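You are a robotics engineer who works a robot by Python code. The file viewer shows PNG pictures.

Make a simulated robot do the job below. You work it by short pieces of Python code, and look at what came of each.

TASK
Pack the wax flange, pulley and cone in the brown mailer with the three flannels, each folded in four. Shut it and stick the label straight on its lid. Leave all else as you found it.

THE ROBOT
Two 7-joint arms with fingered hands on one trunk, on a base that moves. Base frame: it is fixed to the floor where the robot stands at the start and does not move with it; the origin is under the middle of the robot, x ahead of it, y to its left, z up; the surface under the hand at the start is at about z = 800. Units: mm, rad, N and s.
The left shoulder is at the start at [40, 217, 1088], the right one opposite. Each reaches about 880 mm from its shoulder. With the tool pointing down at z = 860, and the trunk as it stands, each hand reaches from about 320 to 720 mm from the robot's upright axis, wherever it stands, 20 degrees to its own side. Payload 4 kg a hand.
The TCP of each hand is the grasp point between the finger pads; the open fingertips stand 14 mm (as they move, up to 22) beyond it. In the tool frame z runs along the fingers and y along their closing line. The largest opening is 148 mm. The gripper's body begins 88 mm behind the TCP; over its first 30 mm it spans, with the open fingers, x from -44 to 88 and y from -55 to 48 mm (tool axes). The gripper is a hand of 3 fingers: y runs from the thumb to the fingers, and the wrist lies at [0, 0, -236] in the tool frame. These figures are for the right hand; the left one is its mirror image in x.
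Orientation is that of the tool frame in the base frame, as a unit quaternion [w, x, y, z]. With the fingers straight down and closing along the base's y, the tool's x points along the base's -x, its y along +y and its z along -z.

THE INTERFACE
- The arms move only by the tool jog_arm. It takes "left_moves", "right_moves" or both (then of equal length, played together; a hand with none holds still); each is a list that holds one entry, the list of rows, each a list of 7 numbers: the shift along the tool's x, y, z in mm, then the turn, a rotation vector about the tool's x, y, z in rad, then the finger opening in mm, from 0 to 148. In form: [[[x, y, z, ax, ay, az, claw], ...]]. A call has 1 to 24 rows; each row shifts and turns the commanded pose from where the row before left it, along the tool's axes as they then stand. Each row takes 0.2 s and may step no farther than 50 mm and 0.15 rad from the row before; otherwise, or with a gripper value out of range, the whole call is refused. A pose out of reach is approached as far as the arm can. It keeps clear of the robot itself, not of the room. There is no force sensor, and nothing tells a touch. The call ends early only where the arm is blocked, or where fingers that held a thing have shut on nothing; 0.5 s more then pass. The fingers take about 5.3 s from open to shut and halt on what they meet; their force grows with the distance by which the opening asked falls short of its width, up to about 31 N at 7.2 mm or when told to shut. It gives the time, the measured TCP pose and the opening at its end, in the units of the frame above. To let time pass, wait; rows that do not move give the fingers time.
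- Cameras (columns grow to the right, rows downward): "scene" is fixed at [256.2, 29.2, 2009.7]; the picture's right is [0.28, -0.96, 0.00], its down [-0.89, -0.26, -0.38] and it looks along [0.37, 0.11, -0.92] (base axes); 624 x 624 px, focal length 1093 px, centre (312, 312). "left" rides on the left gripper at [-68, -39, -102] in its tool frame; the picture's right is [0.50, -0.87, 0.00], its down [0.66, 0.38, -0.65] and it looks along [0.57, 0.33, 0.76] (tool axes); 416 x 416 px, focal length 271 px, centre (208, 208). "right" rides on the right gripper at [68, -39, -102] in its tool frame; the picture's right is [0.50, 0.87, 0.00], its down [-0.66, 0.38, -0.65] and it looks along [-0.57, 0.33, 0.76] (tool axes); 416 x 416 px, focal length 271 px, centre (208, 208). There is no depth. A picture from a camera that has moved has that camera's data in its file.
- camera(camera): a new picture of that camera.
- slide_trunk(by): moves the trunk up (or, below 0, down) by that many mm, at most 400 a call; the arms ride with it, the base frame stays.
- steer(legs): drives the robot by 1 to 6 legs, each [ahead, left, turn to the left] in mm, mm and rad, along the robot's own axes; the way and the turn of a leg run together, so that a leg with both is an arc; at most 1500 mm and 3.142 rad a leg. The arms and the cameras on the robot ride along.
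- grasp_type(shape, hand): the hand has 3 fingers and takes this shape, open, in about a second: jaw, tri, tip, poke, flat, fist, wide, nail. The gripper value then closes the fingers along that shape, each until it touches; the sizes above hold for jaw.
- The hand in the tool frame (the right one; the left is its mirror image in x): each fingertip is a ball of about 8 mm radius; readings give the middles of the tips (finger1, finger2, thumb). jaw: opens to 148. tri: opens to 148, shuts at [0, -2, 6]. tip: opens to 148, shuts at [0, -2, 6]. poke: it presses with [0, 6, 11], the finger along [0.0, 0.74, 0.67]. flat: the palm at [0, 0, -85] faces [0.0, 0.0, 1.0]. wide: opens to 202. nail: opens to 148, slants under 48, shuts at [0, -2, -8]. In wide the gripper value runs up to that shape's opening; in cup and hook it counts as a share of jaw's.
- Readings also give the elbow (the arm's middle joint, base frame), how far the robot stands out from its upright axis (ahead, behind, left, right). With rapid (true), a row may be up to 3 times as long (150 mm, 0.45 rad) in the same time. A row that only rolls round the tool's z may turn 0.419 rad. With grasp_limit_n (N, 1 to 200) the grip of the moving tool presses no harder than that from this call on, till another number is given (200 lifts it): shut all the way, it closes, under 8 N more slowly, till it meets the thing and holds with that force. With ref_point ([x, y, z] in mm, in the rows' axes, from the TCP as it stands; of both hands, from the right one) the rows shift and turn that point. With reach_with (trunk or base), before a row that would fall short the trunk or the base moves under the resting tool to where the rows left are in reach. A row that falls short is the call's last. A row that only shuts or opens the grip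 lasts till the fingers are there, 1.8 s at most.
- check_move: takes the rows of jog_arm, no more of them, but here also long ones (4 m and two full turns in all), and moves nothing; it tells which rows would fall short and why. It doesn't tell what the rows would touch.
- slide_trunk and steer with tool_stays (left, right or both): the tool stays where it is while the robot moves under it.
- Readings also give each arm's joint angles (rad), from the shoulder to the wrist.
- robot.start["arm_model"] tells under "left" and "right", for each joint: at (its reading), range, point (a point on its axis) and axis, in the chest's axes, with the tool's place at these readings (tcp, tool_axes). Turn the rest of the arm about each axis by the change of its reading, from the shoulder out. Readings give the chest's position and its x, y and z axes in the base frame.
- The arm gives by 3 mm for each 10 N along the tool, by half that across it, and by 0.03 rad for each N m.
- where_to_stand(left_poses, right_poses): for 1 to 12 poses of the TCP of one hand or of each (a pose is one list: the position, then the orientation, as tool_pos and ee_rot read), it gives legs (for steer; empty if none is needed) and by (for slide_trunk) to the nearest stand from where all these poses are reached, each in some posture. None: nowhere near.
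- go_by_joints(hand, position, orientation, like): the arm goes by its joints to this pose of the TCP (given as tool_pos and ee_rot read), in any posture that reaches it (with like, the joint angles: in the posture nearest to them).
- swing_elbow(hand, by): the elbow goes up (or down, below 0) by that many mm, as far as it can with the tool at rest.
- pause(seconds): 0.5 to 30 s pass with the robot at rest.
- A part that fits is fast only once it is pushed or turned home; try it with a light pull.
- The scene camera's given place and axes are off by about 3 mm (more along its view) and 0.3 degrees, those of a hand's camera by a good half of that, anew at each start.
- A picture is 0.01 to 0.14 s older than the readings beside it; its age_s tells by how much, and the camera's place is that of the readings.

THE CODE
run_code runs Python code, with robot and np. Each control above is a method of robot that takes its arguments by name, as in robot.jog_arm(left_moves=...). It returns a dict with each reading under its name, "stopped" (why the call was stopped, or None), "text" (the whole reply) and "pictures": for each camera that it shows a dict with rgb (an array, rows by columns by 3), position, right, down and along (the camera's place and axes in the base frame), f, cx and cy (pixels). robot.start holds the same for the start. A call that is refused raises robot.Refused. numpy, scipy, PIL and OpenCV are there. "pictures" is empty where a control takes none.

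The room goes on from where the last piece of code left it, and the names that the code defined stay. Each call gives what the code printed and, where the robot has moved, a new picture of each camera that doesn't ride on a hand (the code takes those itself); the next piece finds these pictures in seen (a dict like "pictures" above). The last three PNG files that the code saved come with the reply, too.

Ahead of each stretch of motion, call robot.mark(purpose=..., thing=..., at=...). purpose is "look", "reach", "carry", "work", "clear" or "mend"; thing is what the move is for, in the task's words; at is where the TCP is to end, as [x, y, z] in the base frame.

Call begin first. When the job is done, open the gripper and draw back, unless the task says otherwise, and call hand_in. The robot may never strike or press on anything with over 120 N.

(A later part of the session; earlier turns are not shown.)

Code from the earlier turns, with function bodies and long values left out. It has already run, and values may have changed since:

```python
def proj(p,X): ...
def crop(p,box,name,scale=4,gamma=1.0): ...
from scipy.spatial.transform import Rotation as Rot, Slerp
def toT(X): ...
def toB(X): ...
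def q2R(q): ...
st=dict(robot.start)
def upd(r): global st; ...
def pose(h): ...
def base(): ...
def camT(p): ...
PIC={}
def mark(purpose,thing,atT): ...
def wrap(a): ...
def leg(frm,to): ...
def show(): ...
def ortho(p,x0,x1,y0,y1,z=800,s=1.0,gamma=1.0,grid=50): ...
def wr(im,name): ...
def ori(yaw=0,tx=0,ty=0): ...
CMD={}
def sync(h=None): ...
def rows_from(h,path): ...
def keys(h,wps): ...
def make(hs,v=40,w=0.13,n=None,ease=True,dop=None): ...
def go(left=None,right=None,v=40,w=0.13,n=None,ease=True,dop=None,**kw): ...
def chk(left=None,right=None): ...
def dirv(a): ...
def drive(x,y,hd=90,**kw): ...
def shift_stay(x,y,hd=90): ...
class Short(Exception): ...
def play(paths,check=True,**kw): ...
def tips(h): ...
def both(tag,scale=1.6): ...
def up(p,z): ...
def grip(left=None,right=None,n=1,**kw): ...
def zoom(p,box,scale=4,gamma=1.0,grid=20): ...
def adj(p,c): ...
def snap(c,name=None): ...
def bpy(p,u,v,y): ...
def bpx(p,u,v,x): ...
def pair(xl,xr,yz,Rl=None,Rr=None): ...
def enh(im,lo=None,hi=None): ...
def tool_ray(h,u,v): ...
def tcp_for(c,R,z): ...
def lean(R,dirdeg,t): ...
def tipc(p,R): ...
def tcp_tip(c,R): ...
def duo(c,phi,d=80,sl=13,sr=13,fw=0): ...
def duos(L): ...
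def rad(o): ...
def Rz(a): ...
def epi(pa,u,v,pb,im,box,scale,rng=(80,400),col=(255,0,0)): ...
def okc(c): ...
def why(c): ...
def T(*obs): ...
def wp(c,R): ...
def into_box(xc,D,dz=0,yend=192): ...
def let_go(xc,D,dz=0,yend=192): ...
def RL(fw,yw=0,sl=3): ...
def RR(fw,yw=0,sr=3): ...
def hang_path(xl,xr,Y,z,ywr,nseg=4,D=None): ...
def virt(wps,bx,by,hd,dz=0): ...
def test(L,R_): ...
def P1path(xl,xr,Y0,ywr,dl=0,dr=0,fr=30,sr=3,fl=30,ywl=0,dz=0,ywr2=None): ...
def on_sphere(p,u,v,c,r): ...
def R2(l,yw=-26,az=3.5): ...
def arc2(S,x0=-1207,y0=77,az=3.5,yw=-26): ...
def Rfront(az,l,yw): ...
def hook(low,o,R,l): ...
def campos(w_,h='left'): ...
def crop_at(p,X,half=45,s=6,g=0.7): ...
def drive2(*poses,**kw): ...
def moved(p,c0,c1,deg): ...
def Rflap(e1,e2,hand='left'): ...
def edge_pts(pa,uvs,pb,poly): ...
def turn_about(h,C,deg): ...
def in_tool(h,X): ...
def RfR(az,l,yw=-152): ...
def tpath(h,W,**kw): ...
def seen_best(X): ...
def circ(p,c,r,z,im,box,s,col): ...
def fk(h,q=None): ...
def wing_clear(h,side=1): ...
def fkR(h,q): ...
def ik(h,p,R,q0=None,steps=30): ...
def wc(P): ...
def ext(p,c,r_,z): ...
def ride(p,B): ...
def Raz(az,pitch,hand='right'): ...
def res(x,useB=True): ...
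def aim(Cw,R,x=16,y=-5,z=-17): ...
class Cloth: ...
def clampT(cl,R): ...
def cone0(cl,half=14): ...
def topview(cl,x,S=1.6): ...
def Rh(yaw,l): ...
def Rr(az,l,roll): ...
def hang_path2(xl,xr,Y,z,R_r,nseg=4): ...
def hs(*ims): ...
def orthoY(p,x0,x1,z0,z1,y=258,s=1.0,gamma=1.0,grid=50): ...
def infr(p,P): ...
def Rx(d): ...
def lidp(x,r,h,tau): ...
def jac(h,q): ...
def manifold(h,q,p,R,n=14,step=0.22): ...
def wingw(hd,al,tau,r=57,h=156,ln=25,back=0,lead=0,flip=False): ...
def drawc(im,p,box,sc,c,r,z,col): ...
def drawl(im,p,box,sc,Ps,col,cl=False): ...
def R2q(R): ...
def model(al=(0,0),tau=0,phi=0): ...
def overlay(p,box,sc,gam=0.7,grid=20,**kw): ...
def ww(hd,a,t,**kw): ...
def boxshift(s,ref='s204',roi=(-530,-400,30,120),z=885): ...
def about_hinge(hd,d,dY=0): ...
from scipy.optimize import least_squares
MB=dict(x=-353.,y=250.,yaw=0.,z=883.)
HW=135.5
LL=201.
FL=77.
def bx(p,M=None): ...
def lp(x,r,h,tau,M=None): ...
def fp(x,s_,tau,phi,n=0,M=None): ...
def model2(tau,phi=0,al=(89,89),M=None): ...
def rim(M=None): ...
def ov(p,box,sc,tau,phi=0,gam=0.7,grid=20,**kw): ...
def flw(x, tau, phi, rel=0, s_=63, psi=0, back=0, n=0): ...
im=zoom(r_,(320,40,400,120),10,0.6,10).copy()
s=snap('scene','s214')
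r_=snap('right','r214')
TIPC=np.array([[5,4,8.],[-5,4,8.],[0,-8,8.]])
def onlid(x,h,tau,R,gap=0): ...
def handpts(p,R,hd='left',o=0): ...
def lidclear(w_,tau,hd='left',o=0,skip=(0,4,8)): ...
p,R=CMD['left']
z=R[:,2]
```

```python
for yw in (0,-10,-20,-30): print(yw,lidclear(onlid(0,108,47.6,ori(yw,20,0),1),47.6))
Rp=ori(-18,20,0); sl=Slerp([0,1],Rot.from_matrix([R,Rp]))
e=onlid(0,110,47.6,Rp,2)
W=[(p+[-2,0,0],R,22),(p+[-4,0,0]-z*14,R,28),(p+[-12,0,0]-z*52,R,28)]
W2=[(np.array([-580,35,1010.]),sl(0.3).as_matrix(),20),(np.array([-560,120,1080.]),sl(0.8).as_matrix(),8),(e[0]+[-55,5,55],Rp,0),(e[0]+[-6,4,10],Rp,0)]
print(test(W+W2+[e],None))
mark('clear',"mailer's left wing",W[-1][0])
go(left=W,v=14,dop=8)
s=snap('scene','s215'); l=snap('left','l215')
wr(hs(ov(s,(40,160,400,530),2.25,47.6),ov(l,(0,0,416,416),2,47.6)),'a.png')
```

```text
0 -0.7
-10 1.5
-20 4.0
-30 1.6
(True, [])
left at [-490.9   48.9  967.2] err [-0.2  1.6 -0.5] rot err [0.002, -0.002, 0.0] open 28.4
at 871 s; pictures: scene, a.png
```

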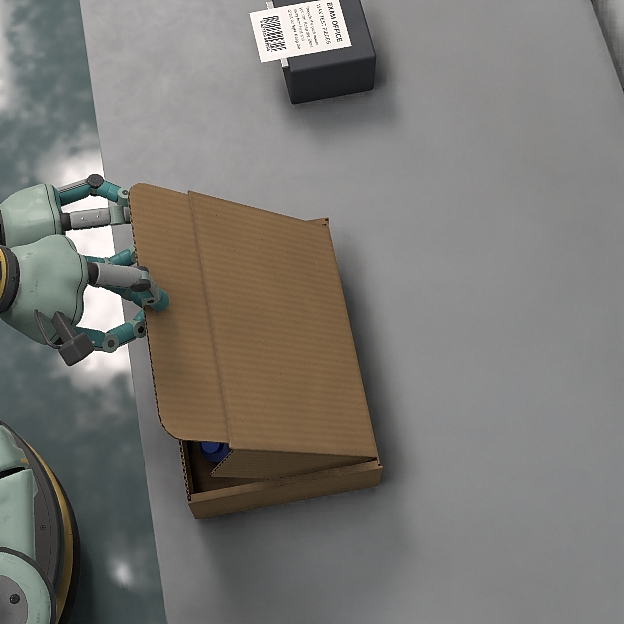

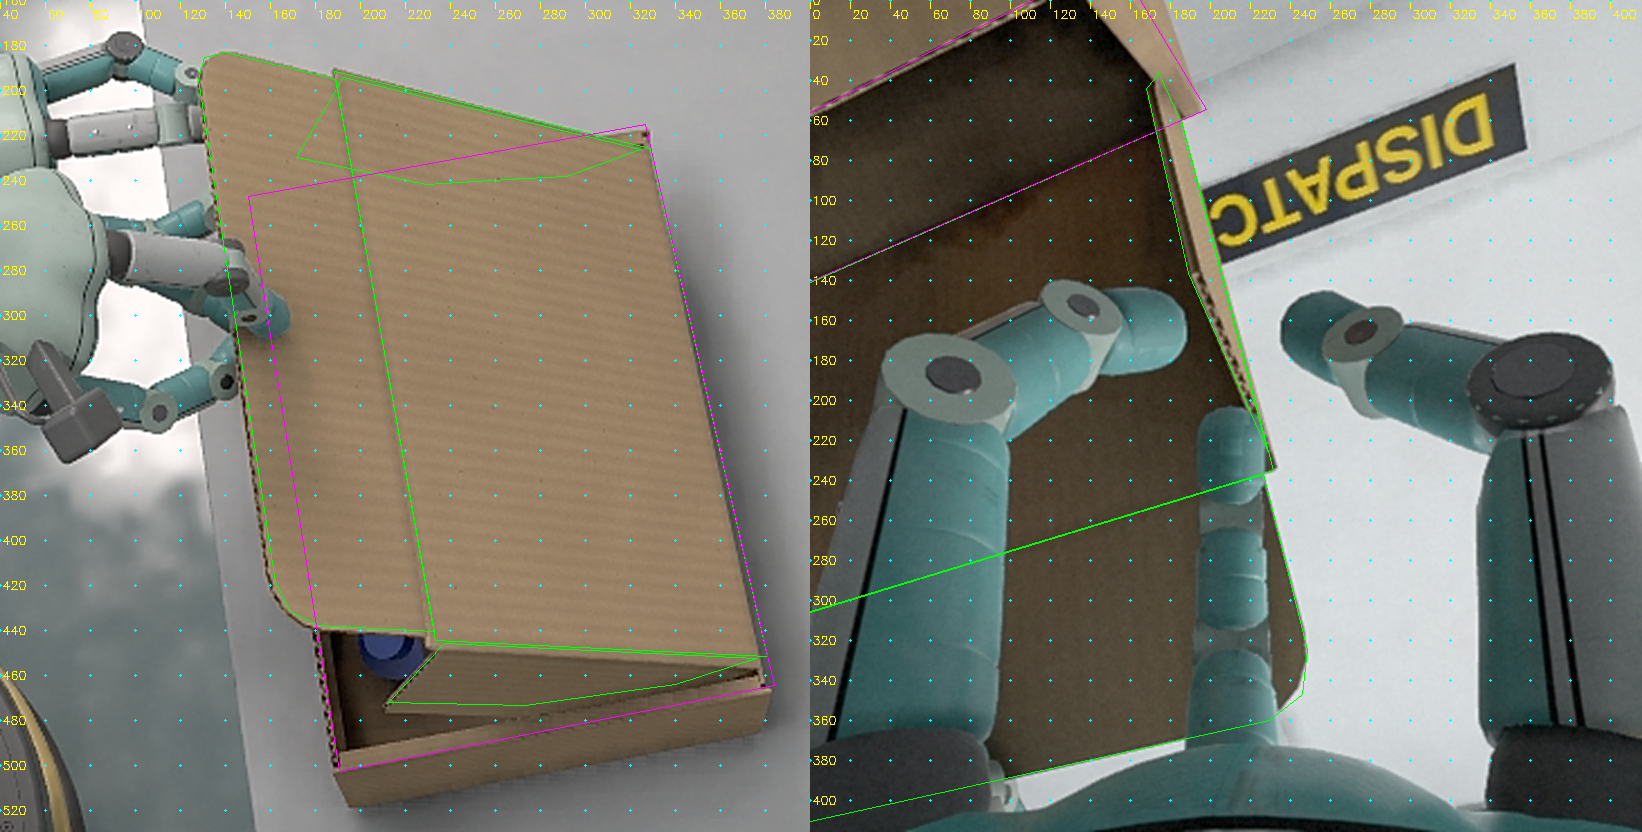

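```python
MB.update(x=-350.3,y=248.2,yaw=0.0)
e=onlid(0,110,47.4,Rp,1)
W2[-1]=(e[0]+[-8,5,14],Rp,0)
mark('reach',"mailer's lid",e[0])
go(left=W2+[e+(0,)],v=32)
fs=[(47.6,12,4),(47.6,25,8),(47.6,38,10),(47.6,50,10),(47.6,60,8)]
mark('work',"mailer's front flap",flw(0,47.6,60)[0])
go(right=[flw(0,t,f,d) for t,f,d in fs],v=12,w=0.09)
s=snap('scene','s216'); l=snap('left','l216'); r_=snap('right','r216')
wr(ov(s,(40,160,420,540),2.5,47.6,60),'a.png')
wr(hs(ov(l,(0,0,416,416),2,47.6,60),ov(r_,(0,0,416,416),2,47.6,60)),'b.png')
```

```text
left at [-348.6  179.4  976.4] err [-1.2  1.7  0.5] rot err [0.002, -0.002, 0.001] open 0.0
right at [-350.2   33.8  995.3] err [ 0.1 -1.3  0.2] rot err [-0.01, -0.003, -0.001] open 2.4
at 881 s; pictures: scene, a.png, b.png
```

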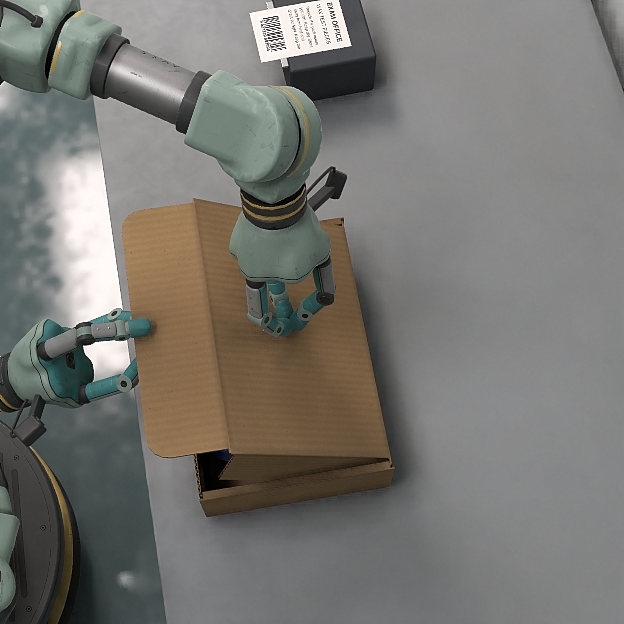

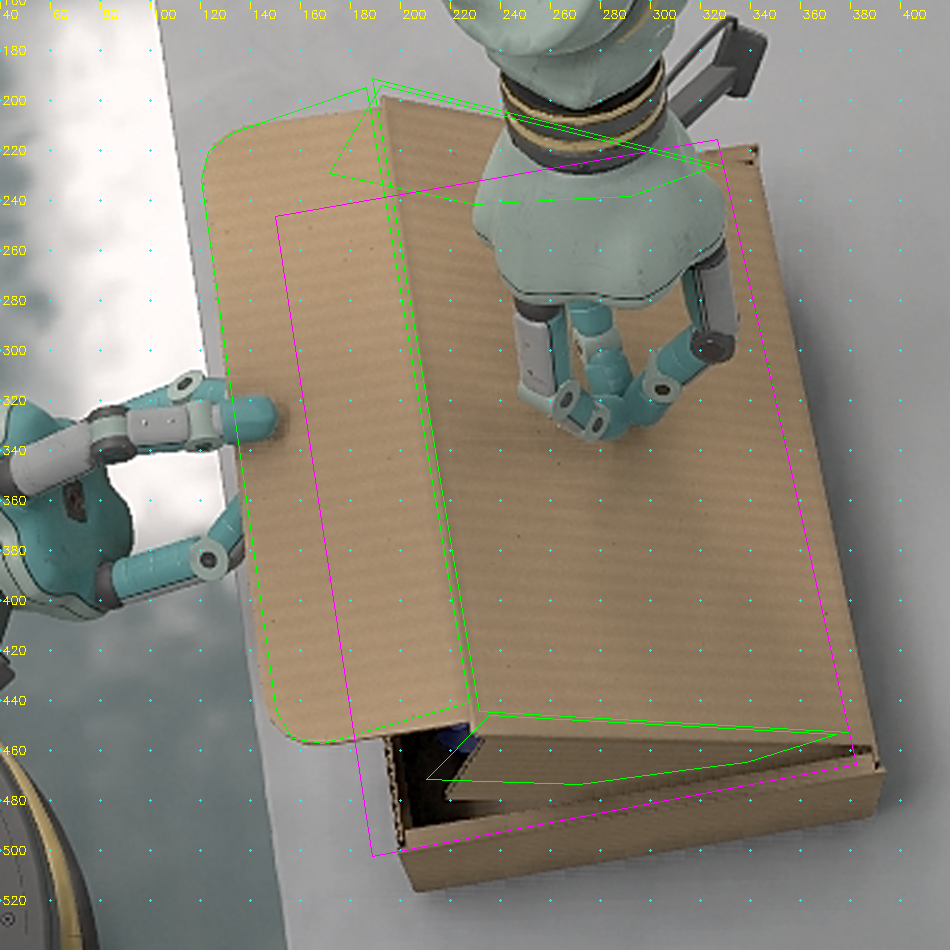

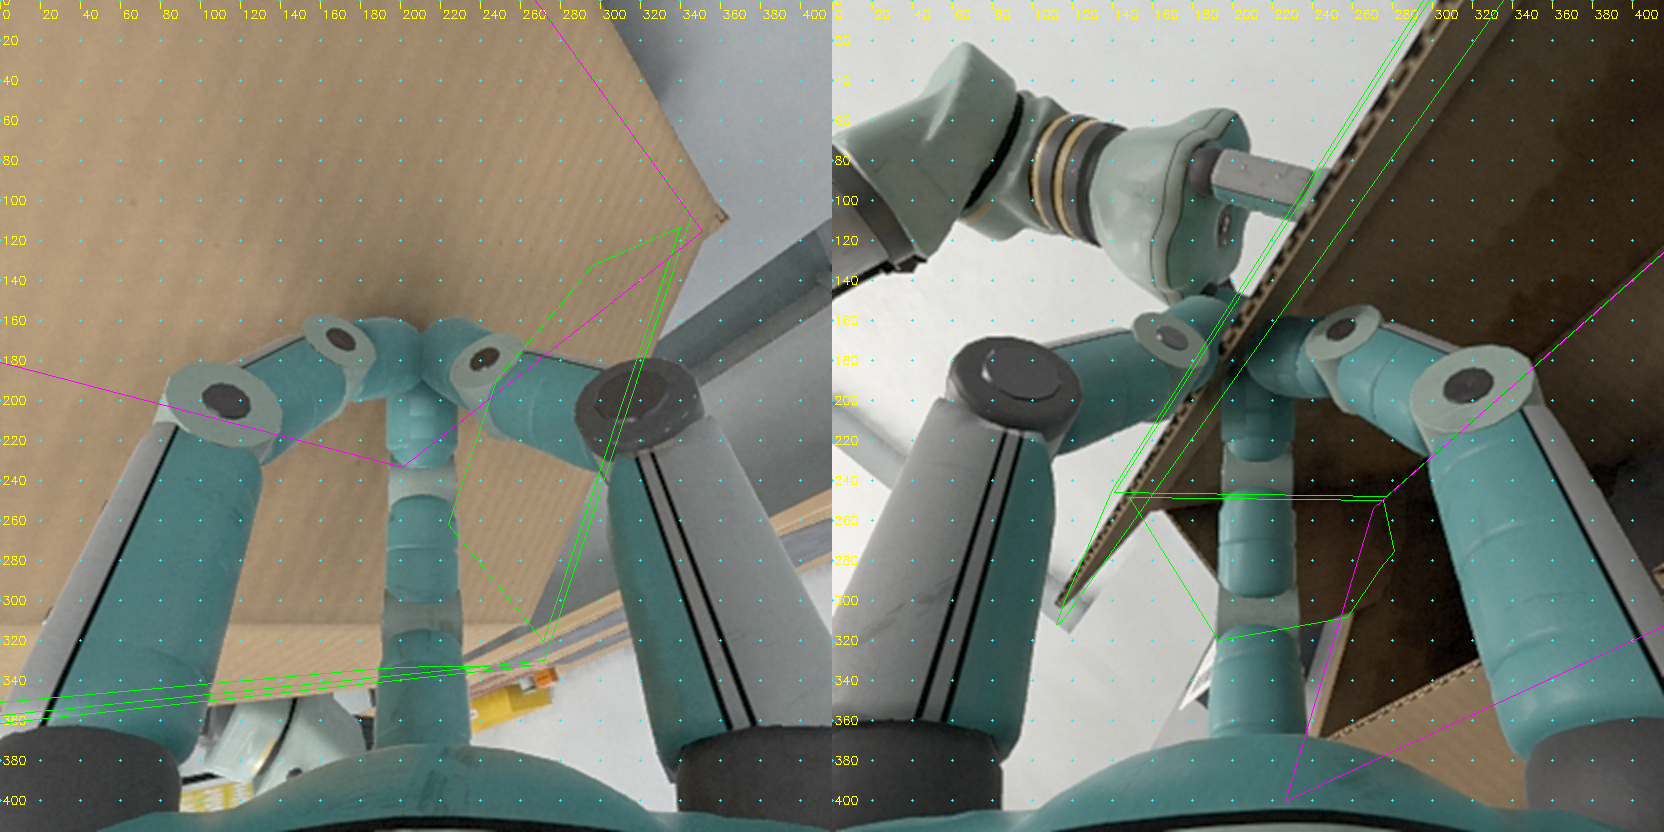

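```python
def fitbox(obs,x0,free=(0,1,2,3,4)):
    # obs: (pic,u,v,kind,args); x=(x,y,yaw,tau,phi)
    def pt(kind,a,x):
        M=dict(x=x[0],y=x[1],yaw=x[2],z=883.)
        if kind=='rim': return rim(M)[a]
        if kind=='lid': return lp(a[0],-3,a[1],x[3],M)
        if kind=='flap': return fp(a[0],a[1],x[3],x[4],-3,M)
    def full(y):
        x=np.array(x0,float); x[list(free)]=y; return x
    def res(y):
        x=full(y); out=[]
        for p,u,v,kind,a in obs:
            if kind=='edge':
                A=proj(p,fp(-100,FL,x[3],x[4],a,dict(x=x[0],y=x[1],yaw=x[2],z=883.))); B=proj(p,fp(100,FL,x[3],x[4],a,dict(x=x[0],y=x[1],yaw=x[2],z=883.)))
                d=(B-A)/np.linalg.norm(B-A); out.append(d[0]*(v-A[1])-d[1]*(u-A[0]))
            else: out+=list(proj(p,pt(kind,a,x))-[u,v])
        return out
    f=least_squares(res,np.array(x0,float)[list(free)]); return full(f.x),np.round(f.fun,1)
obs=[(s,393.8,467,'rim',2),(s,343,218,'rim',3),(s,199.5,499.7,'rim',1),(s,193,198.5,'lid',(-HW,LL)),(s,229.5,454,'lid',(HW,LL)),(s,123,250,'edge',-3),(s,144,420,'edge',-3),(r_,290,11,'edge',-1.5),(r_,180,189,'edge',-1.5)]
x,res_=fitbox(obs,[-350,262,0,53,40]); print(x,res_)
MB.update(x=x[0],y=x[1],yaw=x[2])
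wr(ov(s,(40,160,420,540),2.5,x[3],x[4]),'a.png')
wr(hs(ov(l,(0,0,416,416),2,x[3],x[4]),ov(r_,(0,0,416,416),2,x[3],x[4])),'b.png')
def lidco(P,tau):
    q=Rx(-tau)@Rz(-MB['yaw'])@(np.array(P)-[MB['x'],MB['y'],MB['z']]); return np.array([q[0],-q[1],q[2]])
def flapco(P,tau,phi):
    q=lidco(P,tau); sn,cs=np.sin(np.radians(phi)),np.cos(np.radians(phi)); r,h=q[1],q[2]-LL; return np.array([q[0],r*sn+h*cs,r*cs-h*sn])
print([lidco(t,x[3]).round(1) for t in tips('left')]); print([flapco(t,x[3],x[4]).round(1) for t in tips('right')])
```

```text
[-345.52  262.62   -1.25   53.8    34.04] [ 0.2  1.2  0.1 -0.9  0.4  1.1  0.9  1.3  1.1 -2.9 -0.6 -2.  -1.   1.4]
[array([ -5.6, -18. , 119.8]), array([  6.1, -19.3, 124.8]), array([  2.7, -25.4, 114.4])]
[array([ 4.9, 61.1, 10.9]), array([-5.1, 60.6, 10.2]), array([ 0.3, 65. , -4.4])]
at 881 s; pictures: a.png, b.png
```

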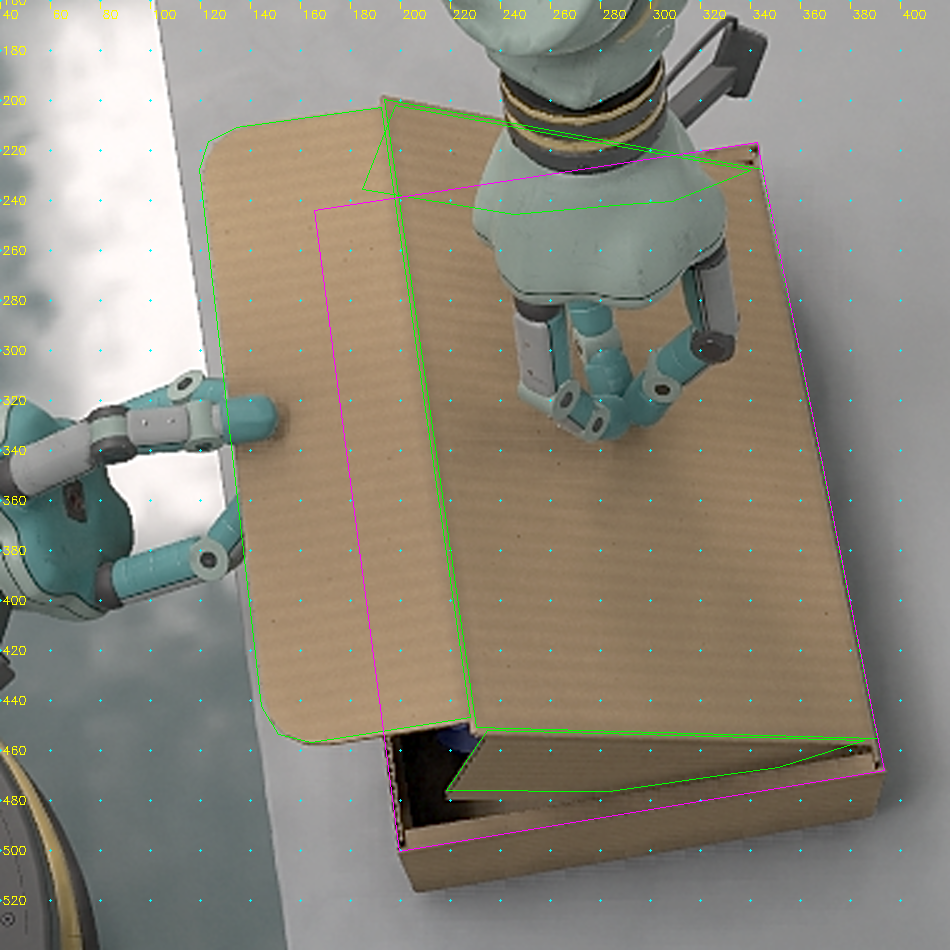

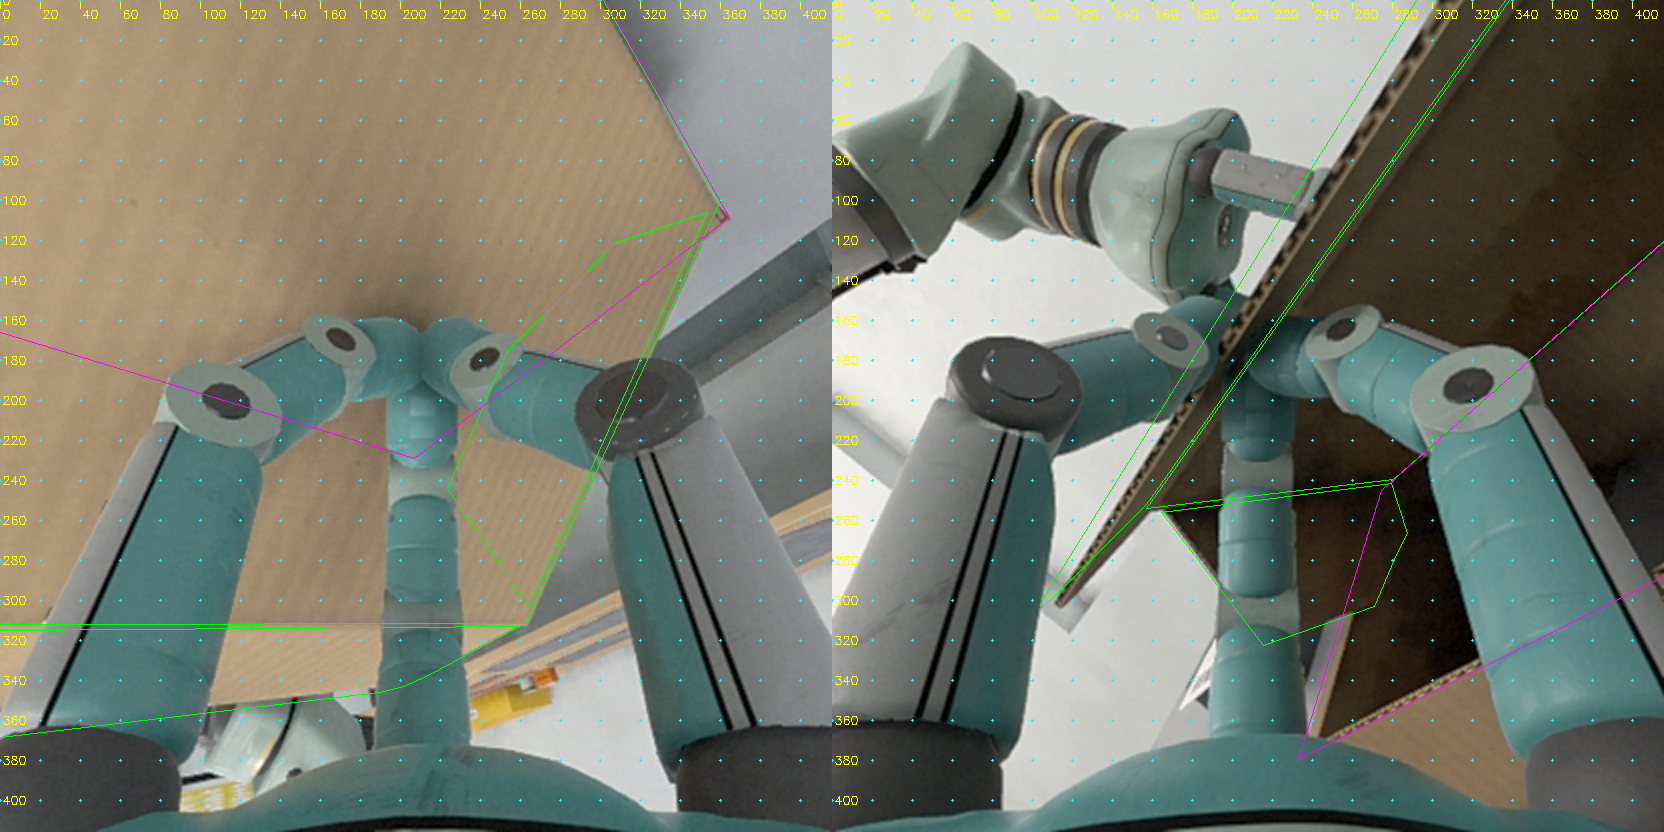

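```python
MB.update(x=-346,y=262.3,yaw=-1.0)
p,R=CMD['right']; c=flapco(tipc(p,R),53.8,36); print(c)
xx=c[0]
def flabs(t,f,ab,s_=62,**k):
    P=fp(xx,s_,t,f,k.get('n',1.0)); R=Rx(ab)@ori(0); return wp(P,R)
print(flabs(53.8,36,115.6)[0],p)
W=[flabs(51,42,120),flabs(49.6,52,126),flabs(49.6,63,131),flabs(49.6,74,133),flabs(49.6,86,133)]
print(test(None,W))
for w_ in W:
    hp=handpts(*w_,'right'); print(round(min(np.hypot(q[1]-61,max(0,q[2]-885))-r for q,r in hp)),round(min(np.hypot(min(0,q[1]+5),max(0,q[2]-800))-r for q,r in hp)))
mark('work',"mailer's front flap",W[-1][0])
go(right=W,v=9,w=0.06,grasp_limit_n=28)
s=snap('scene','s217'); l=snap('left','l217'); r_=snap('right','r217')
wr(ov(s,(40,160,420,540),2.5,50.4,82),'a.png')
wr(hs(ov(l,(0,0,416,416),2,50.4,82),ov(r_,(0,0,416,416),2,50.4,82)),'b.png')
```

```text
[-0.41 60.41  2.44]
[-350.33   33.59  996.53] [-350.3    35.17  995.09]
(True, [])
71 104
60 80
45 55
32 37
20 24
right at [-350.6   61.5  963.3] err [-0.8 -2.1  0.6] rot err [0.0, -0.001, 0.004] open 3.6
at 883 s; pictures: scene, a.png, b.png
```

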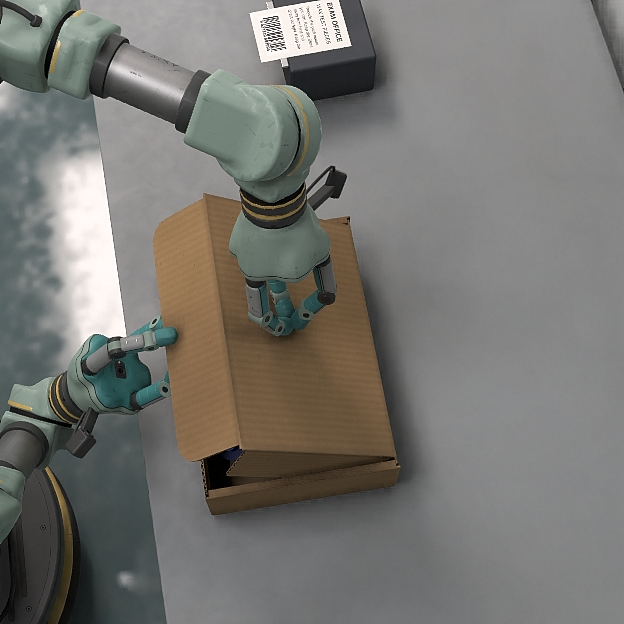

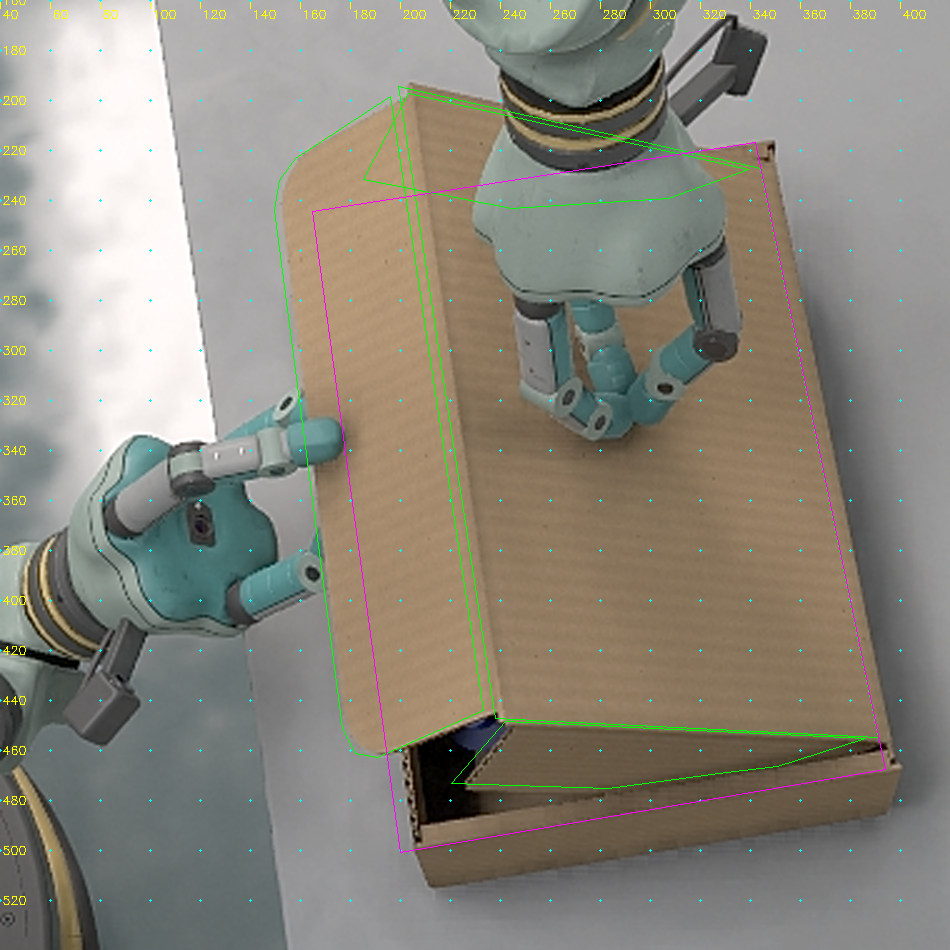

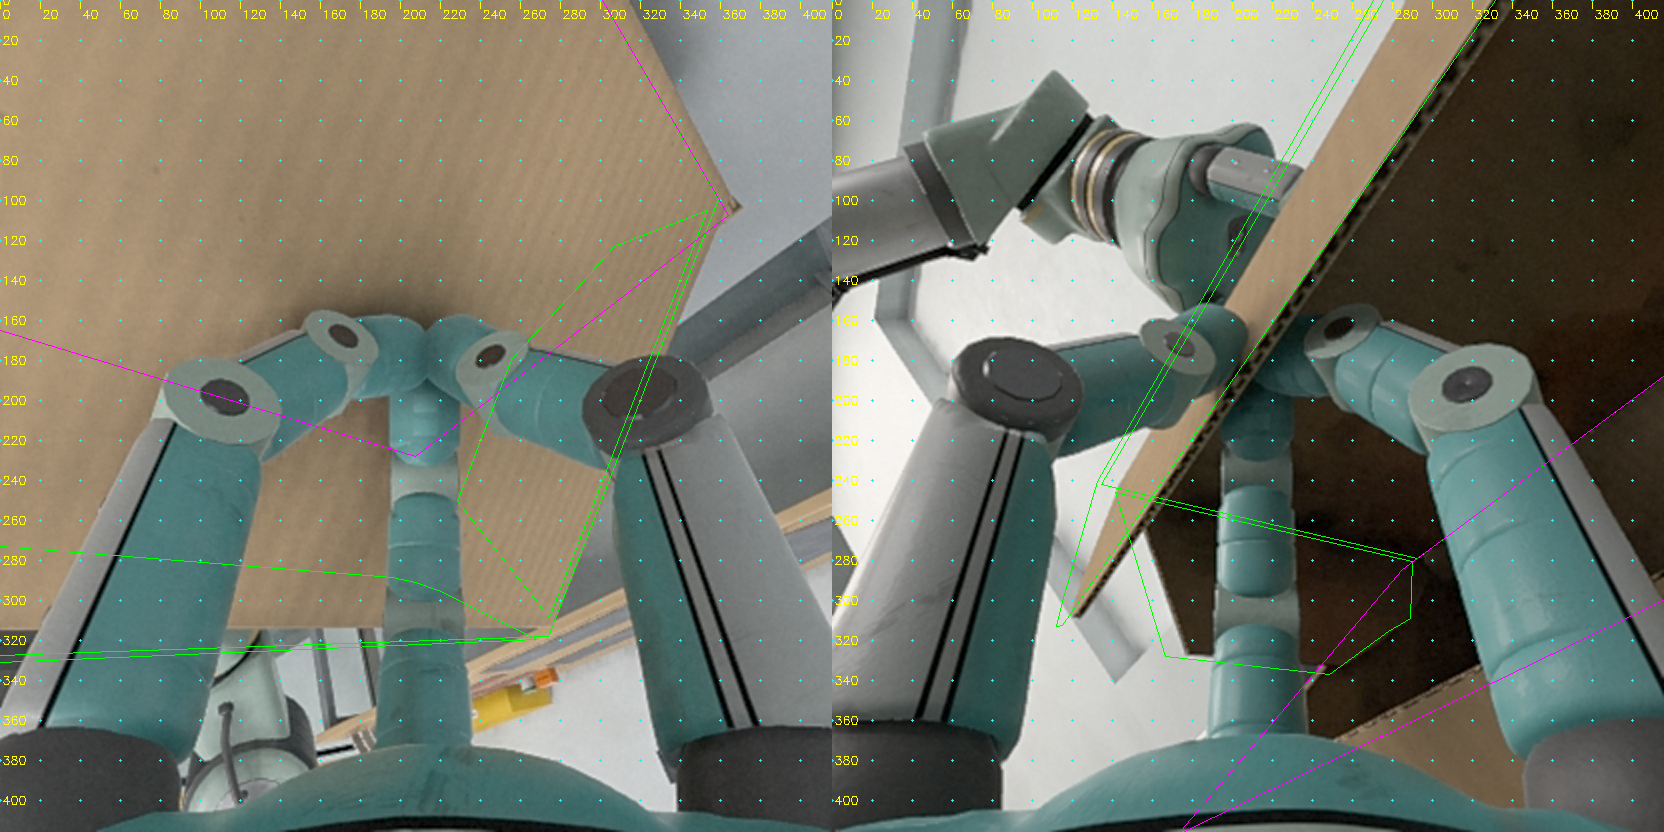

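```python
obs=[(s,400,466,'rim',2),(s,349,216.5,'rim',3),(s,205.5,498,'rim',1),(s,204,193.5,'lid',(-HW,LL)),(s,240.5,449,'lid',(HW,LL)),(s,154,250,'edge',-3),(s,175,425,'edge',-3),(r_,327,5,'edge',-1.5),(r_,180,228,'edge',-1.5),(l,60,314.5,'lid',(93,LL))][:-1]
x,res_=fitbox(obs,[-346,268,-1,51,78]); print(x,res_)
MB.update(x=x[0],y=x[1],yaw=x[2])
print([lidco(t,x[3]).round(1) for t in tips('left')]); print([flapco(t,x[3],x[4]).round(1) for t in tips('right')]); show()
wr(hs(ov(l,(0,0,416,416),2,x[3],x[4]),ov(r_,(0,0,416,416),2,x[3],x[4])),'b.png')
```

```text
[-345.34  269.1    -1.58   51.4    77.09] [-0.8  1.4  0.4 -0.3 -0.4  0.8  1.2  0.7  1.  -2.5 -1.1 -1.  -2.2  3.3]
[array([ -5.1, -11.1, 125.9]), array([  6.7, -11.5, 131.2]), array([  3.6, -19.8, 118.9])]
[array([ 5. , 63.5,  7.7]), array([-3.4, 63.5,  7.2]), array([ 0.8, 63.2, -6.3])]
t 883.2 base [-359. -482.] 89.4 chest z 1278.9
left [-348.6  179.1  976.9] y [-0.29 -0.95 -0.11] z [ 0.35  0.   -0.94] open 0.0 jaw q [1.468, 0.033, -1.662, 0.59, 2.327, -1.478, -2.531] elb [-553.  -75. 1239.]
right [-350.6   61.5  963.3] y [-0.    0.68 -0.73] z [-0.    0.73  0.68] open 3.6 jaw q [0.768, -0.035, -2.03, 0.827, -0.325, -2.416, 0.124] elb [-179. -200. 1009.]
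at 883 s; pictures: b.png
```

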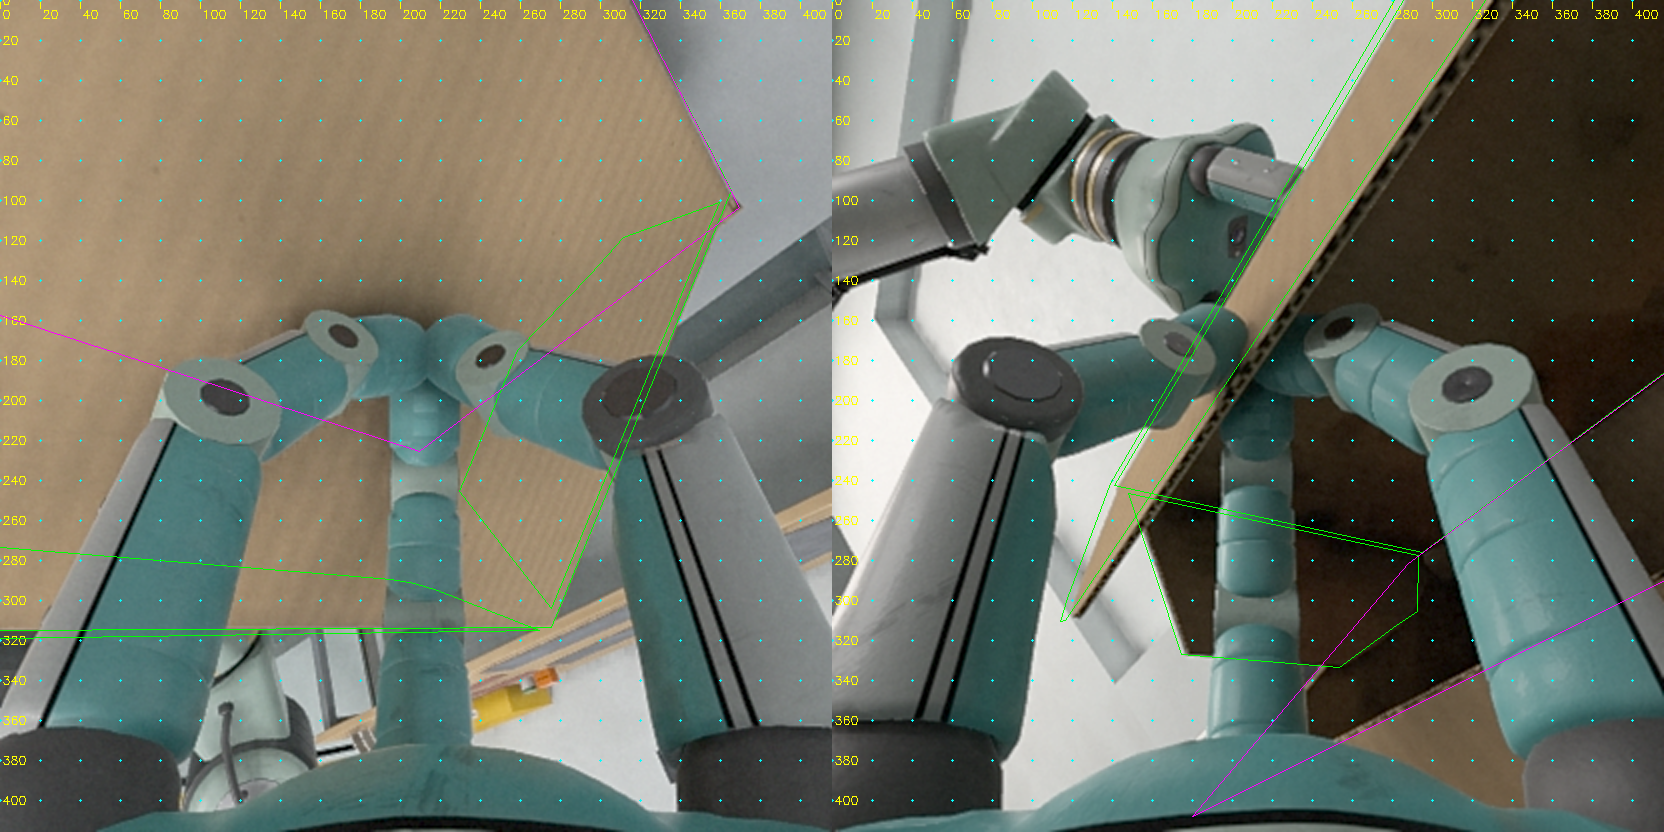

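```python
xx=0.6
W=[flabs(50.6,87,131,s_=63.3,n=1.5),flabs(50.6,96,127,s_=63.3,n=1.5),flabs(50.6,105,122,s_=63.3,n=1.5)]
print(flabs(51.4,78,133,s_=63.3,n=1.5)[0],CMD['right'][0])
def wallclear(w_,o=0,hd='right'):
    yw=MB['y']-201.5; return round(min(np.hypot(max(0,abs(q[1]-yw)-1.5),max(0,q[2]-885))-r for q,r in handpts(w_[0],w_[1],hd,o)))
print([wallclear(w_) for w_ in W])
mark('work',"mailer's front flap",W[-1][0])
go(right=W,v=7,w=0.05,grasp_limit_n=10)
s=snap('scene','s218'); l=snap('left','l218'); r_=snap('right','r218')
wr(ov(s,(40,160,420,540),2.5,51.4,100),'a.png')
wr(hs(ov(l,(0,0,416,416),2,51.4,100),ov(r_,(0,0,416,416),2,51.4,100)),'b.png')
```

```text
[-350.41   61.09  961.51] [-349.83   63.58  962.72]
[16, 10, 7]
right at [-351.3   81.   947.4] err [-1.6 -4.  -0. ] rot err [0.009, -0.003, 0.006] open 3.0
at 885 s; pictures: scene, a.png, b.png
```

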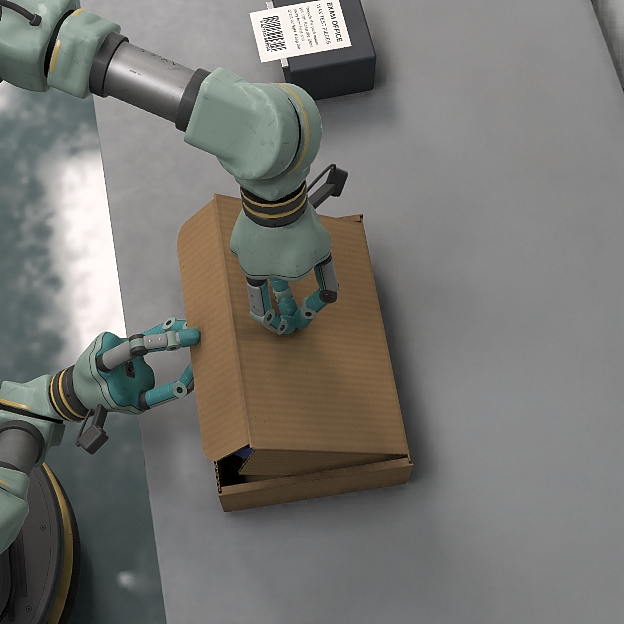

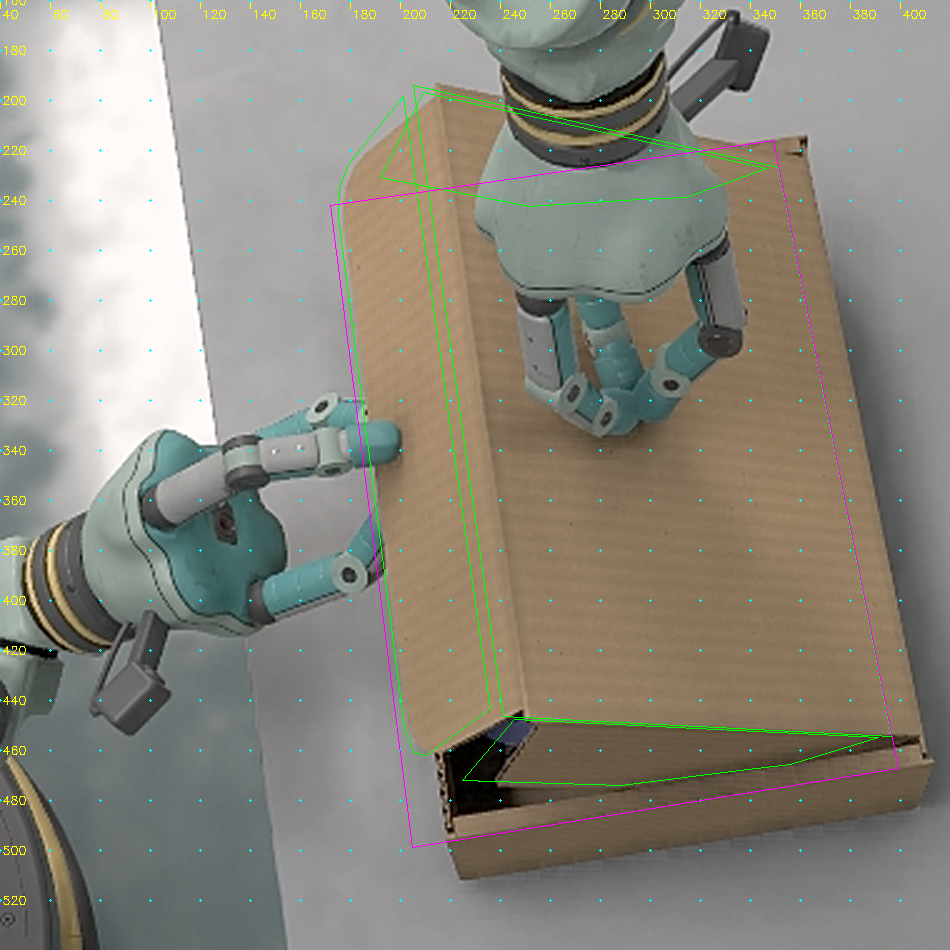

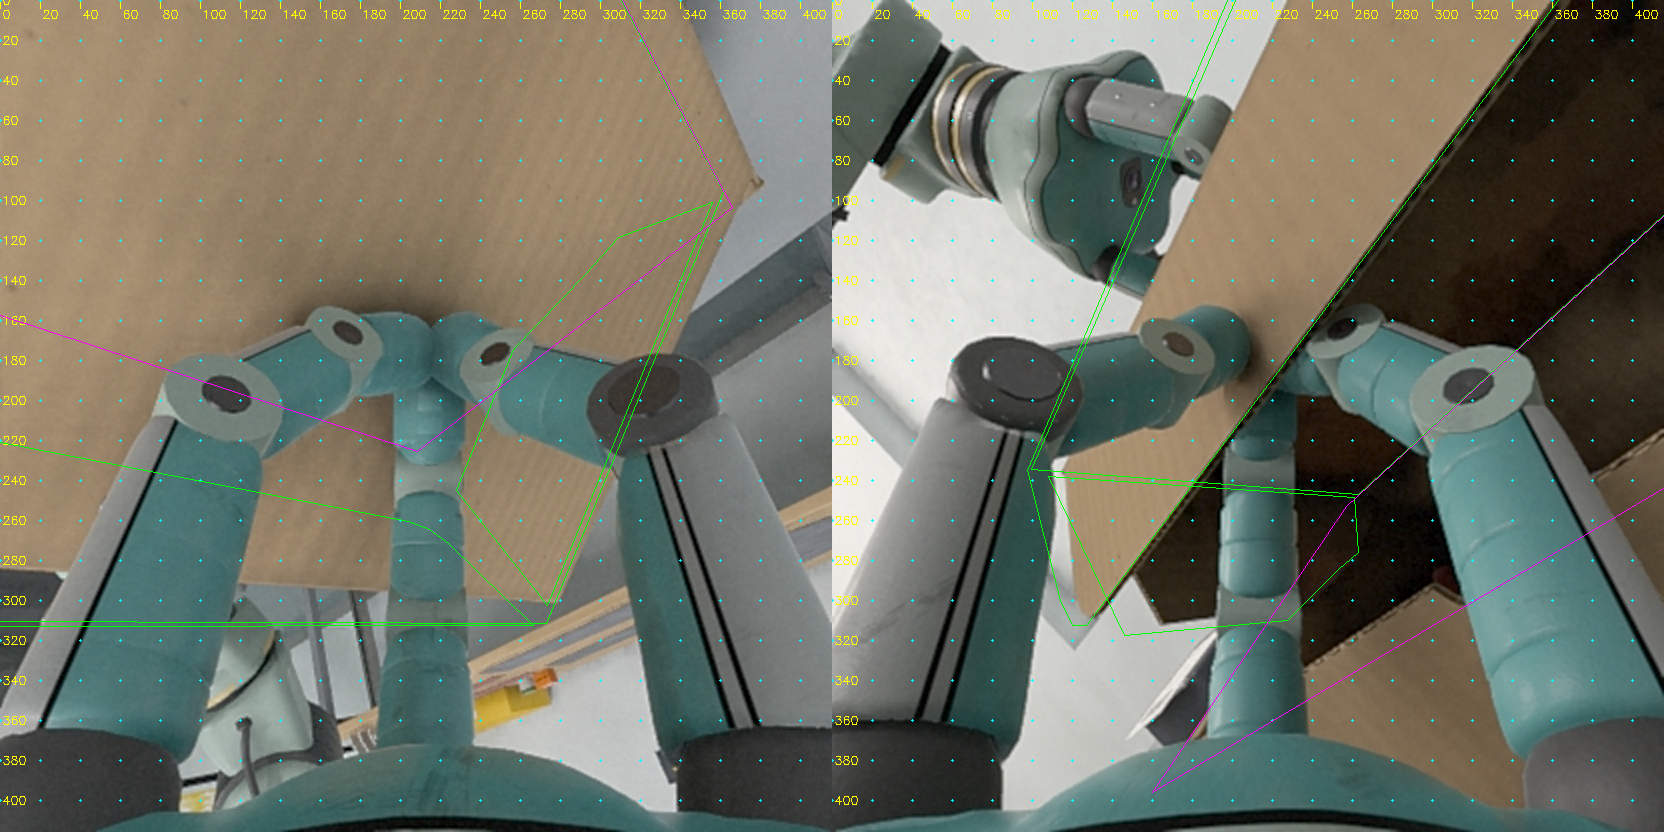

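```python
obs=[(s,413,464,'rim',2),(s,362,214.5,'rim',3),(s,218.5,495,'rim',1),(s,215,193.5,'lid',(-HW,LL)),(s,250,447,'lid',(HW,LL)),(s,178,250,'edge',-3),(s,201,430,'edge',-3),(r_,357,2,'edge',-1.5),(r_,180,241,'edge',-1.5)]
x,res_=fitbox(obs,[-346,283,-1,52,88]); print(x,res_)
MB.update(x=x[0],y=x[1],yaw=x[2])
print([lidco(t,x[3]).round(1) for t in tips('left')]); print([flapco(t,x[3],x[4]).round(1) for t in tips('right')]); show()
for h in ('left','right'):
    p,R=pose(h); print(h,(p-CMD[h][0]).round(1),Rot.from_matrix(R@CMD[h][1].T).as_rotvec().round(3),st[h+'_fingertips'])
wr(hs(ov(l,(0,0,416,416),2,x[3],x[4]),ov(r_,(0,0,416,416),2,x[3],x[4])),'b.png')
wr(ov(s,(140,400,420,540),4,x[3],x[4]),'a.png')
```

```text
[-345.32  283.1    -1.76   53.     89.99] [-1.2  1.  -0.3 -0.4 -0.6  0.8  1.   0.5  2.2 -1.8 -0.8 -1.  -0.8  0.5]
[array([ -5.4, -10.6, 134.5]), array([  6.7, -11.3, 140.4]), array([  4.2, -17.3, 128.6])]
[array([ 6.5, 67.6,  7.4]), array([-4.7, 67.5,  7.1]), array([ 0.5, 61.9, -6.4])]
t 884.8 base [-359. -482.] 89.4 chest z 1278.9
left [-348.9  180.4  979.1] y [-0.29 -0.95 -0.11] z [ 0.35  0.01 -0.94] open 1.0 jaw q [1.471, 0.033, -1.66, 0.585, 2.327, -1.48, -2.532] elb [-553.  -75. 1240.]
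right [-351.3   81.   947.4] y [-0.    0.54 -0.84] z [-0.01  0.84  0.54] open 3.0 jaw q [0.826, 0.005, -2.075, 0.986, -0.25, -2.283, -0.016] elb [-163. -184. 1021.]
left [-1.5  2.8  3.2] [ 0.01 -0.01  0.  ] [[-7.1, 0.4, 4.6], [6.3, 1.0, 4.8], [-0.3, -10.6, 6.4]]
right [-1.6 -4.  -0. ] [ 0.01 -0.    0.01] [[6.5, 5.1, 4.6], [-4.7, 5.0, 4.9], [0.3, -9.7, 5.3]]
at 885 s; pictures: b.png, a.png
```

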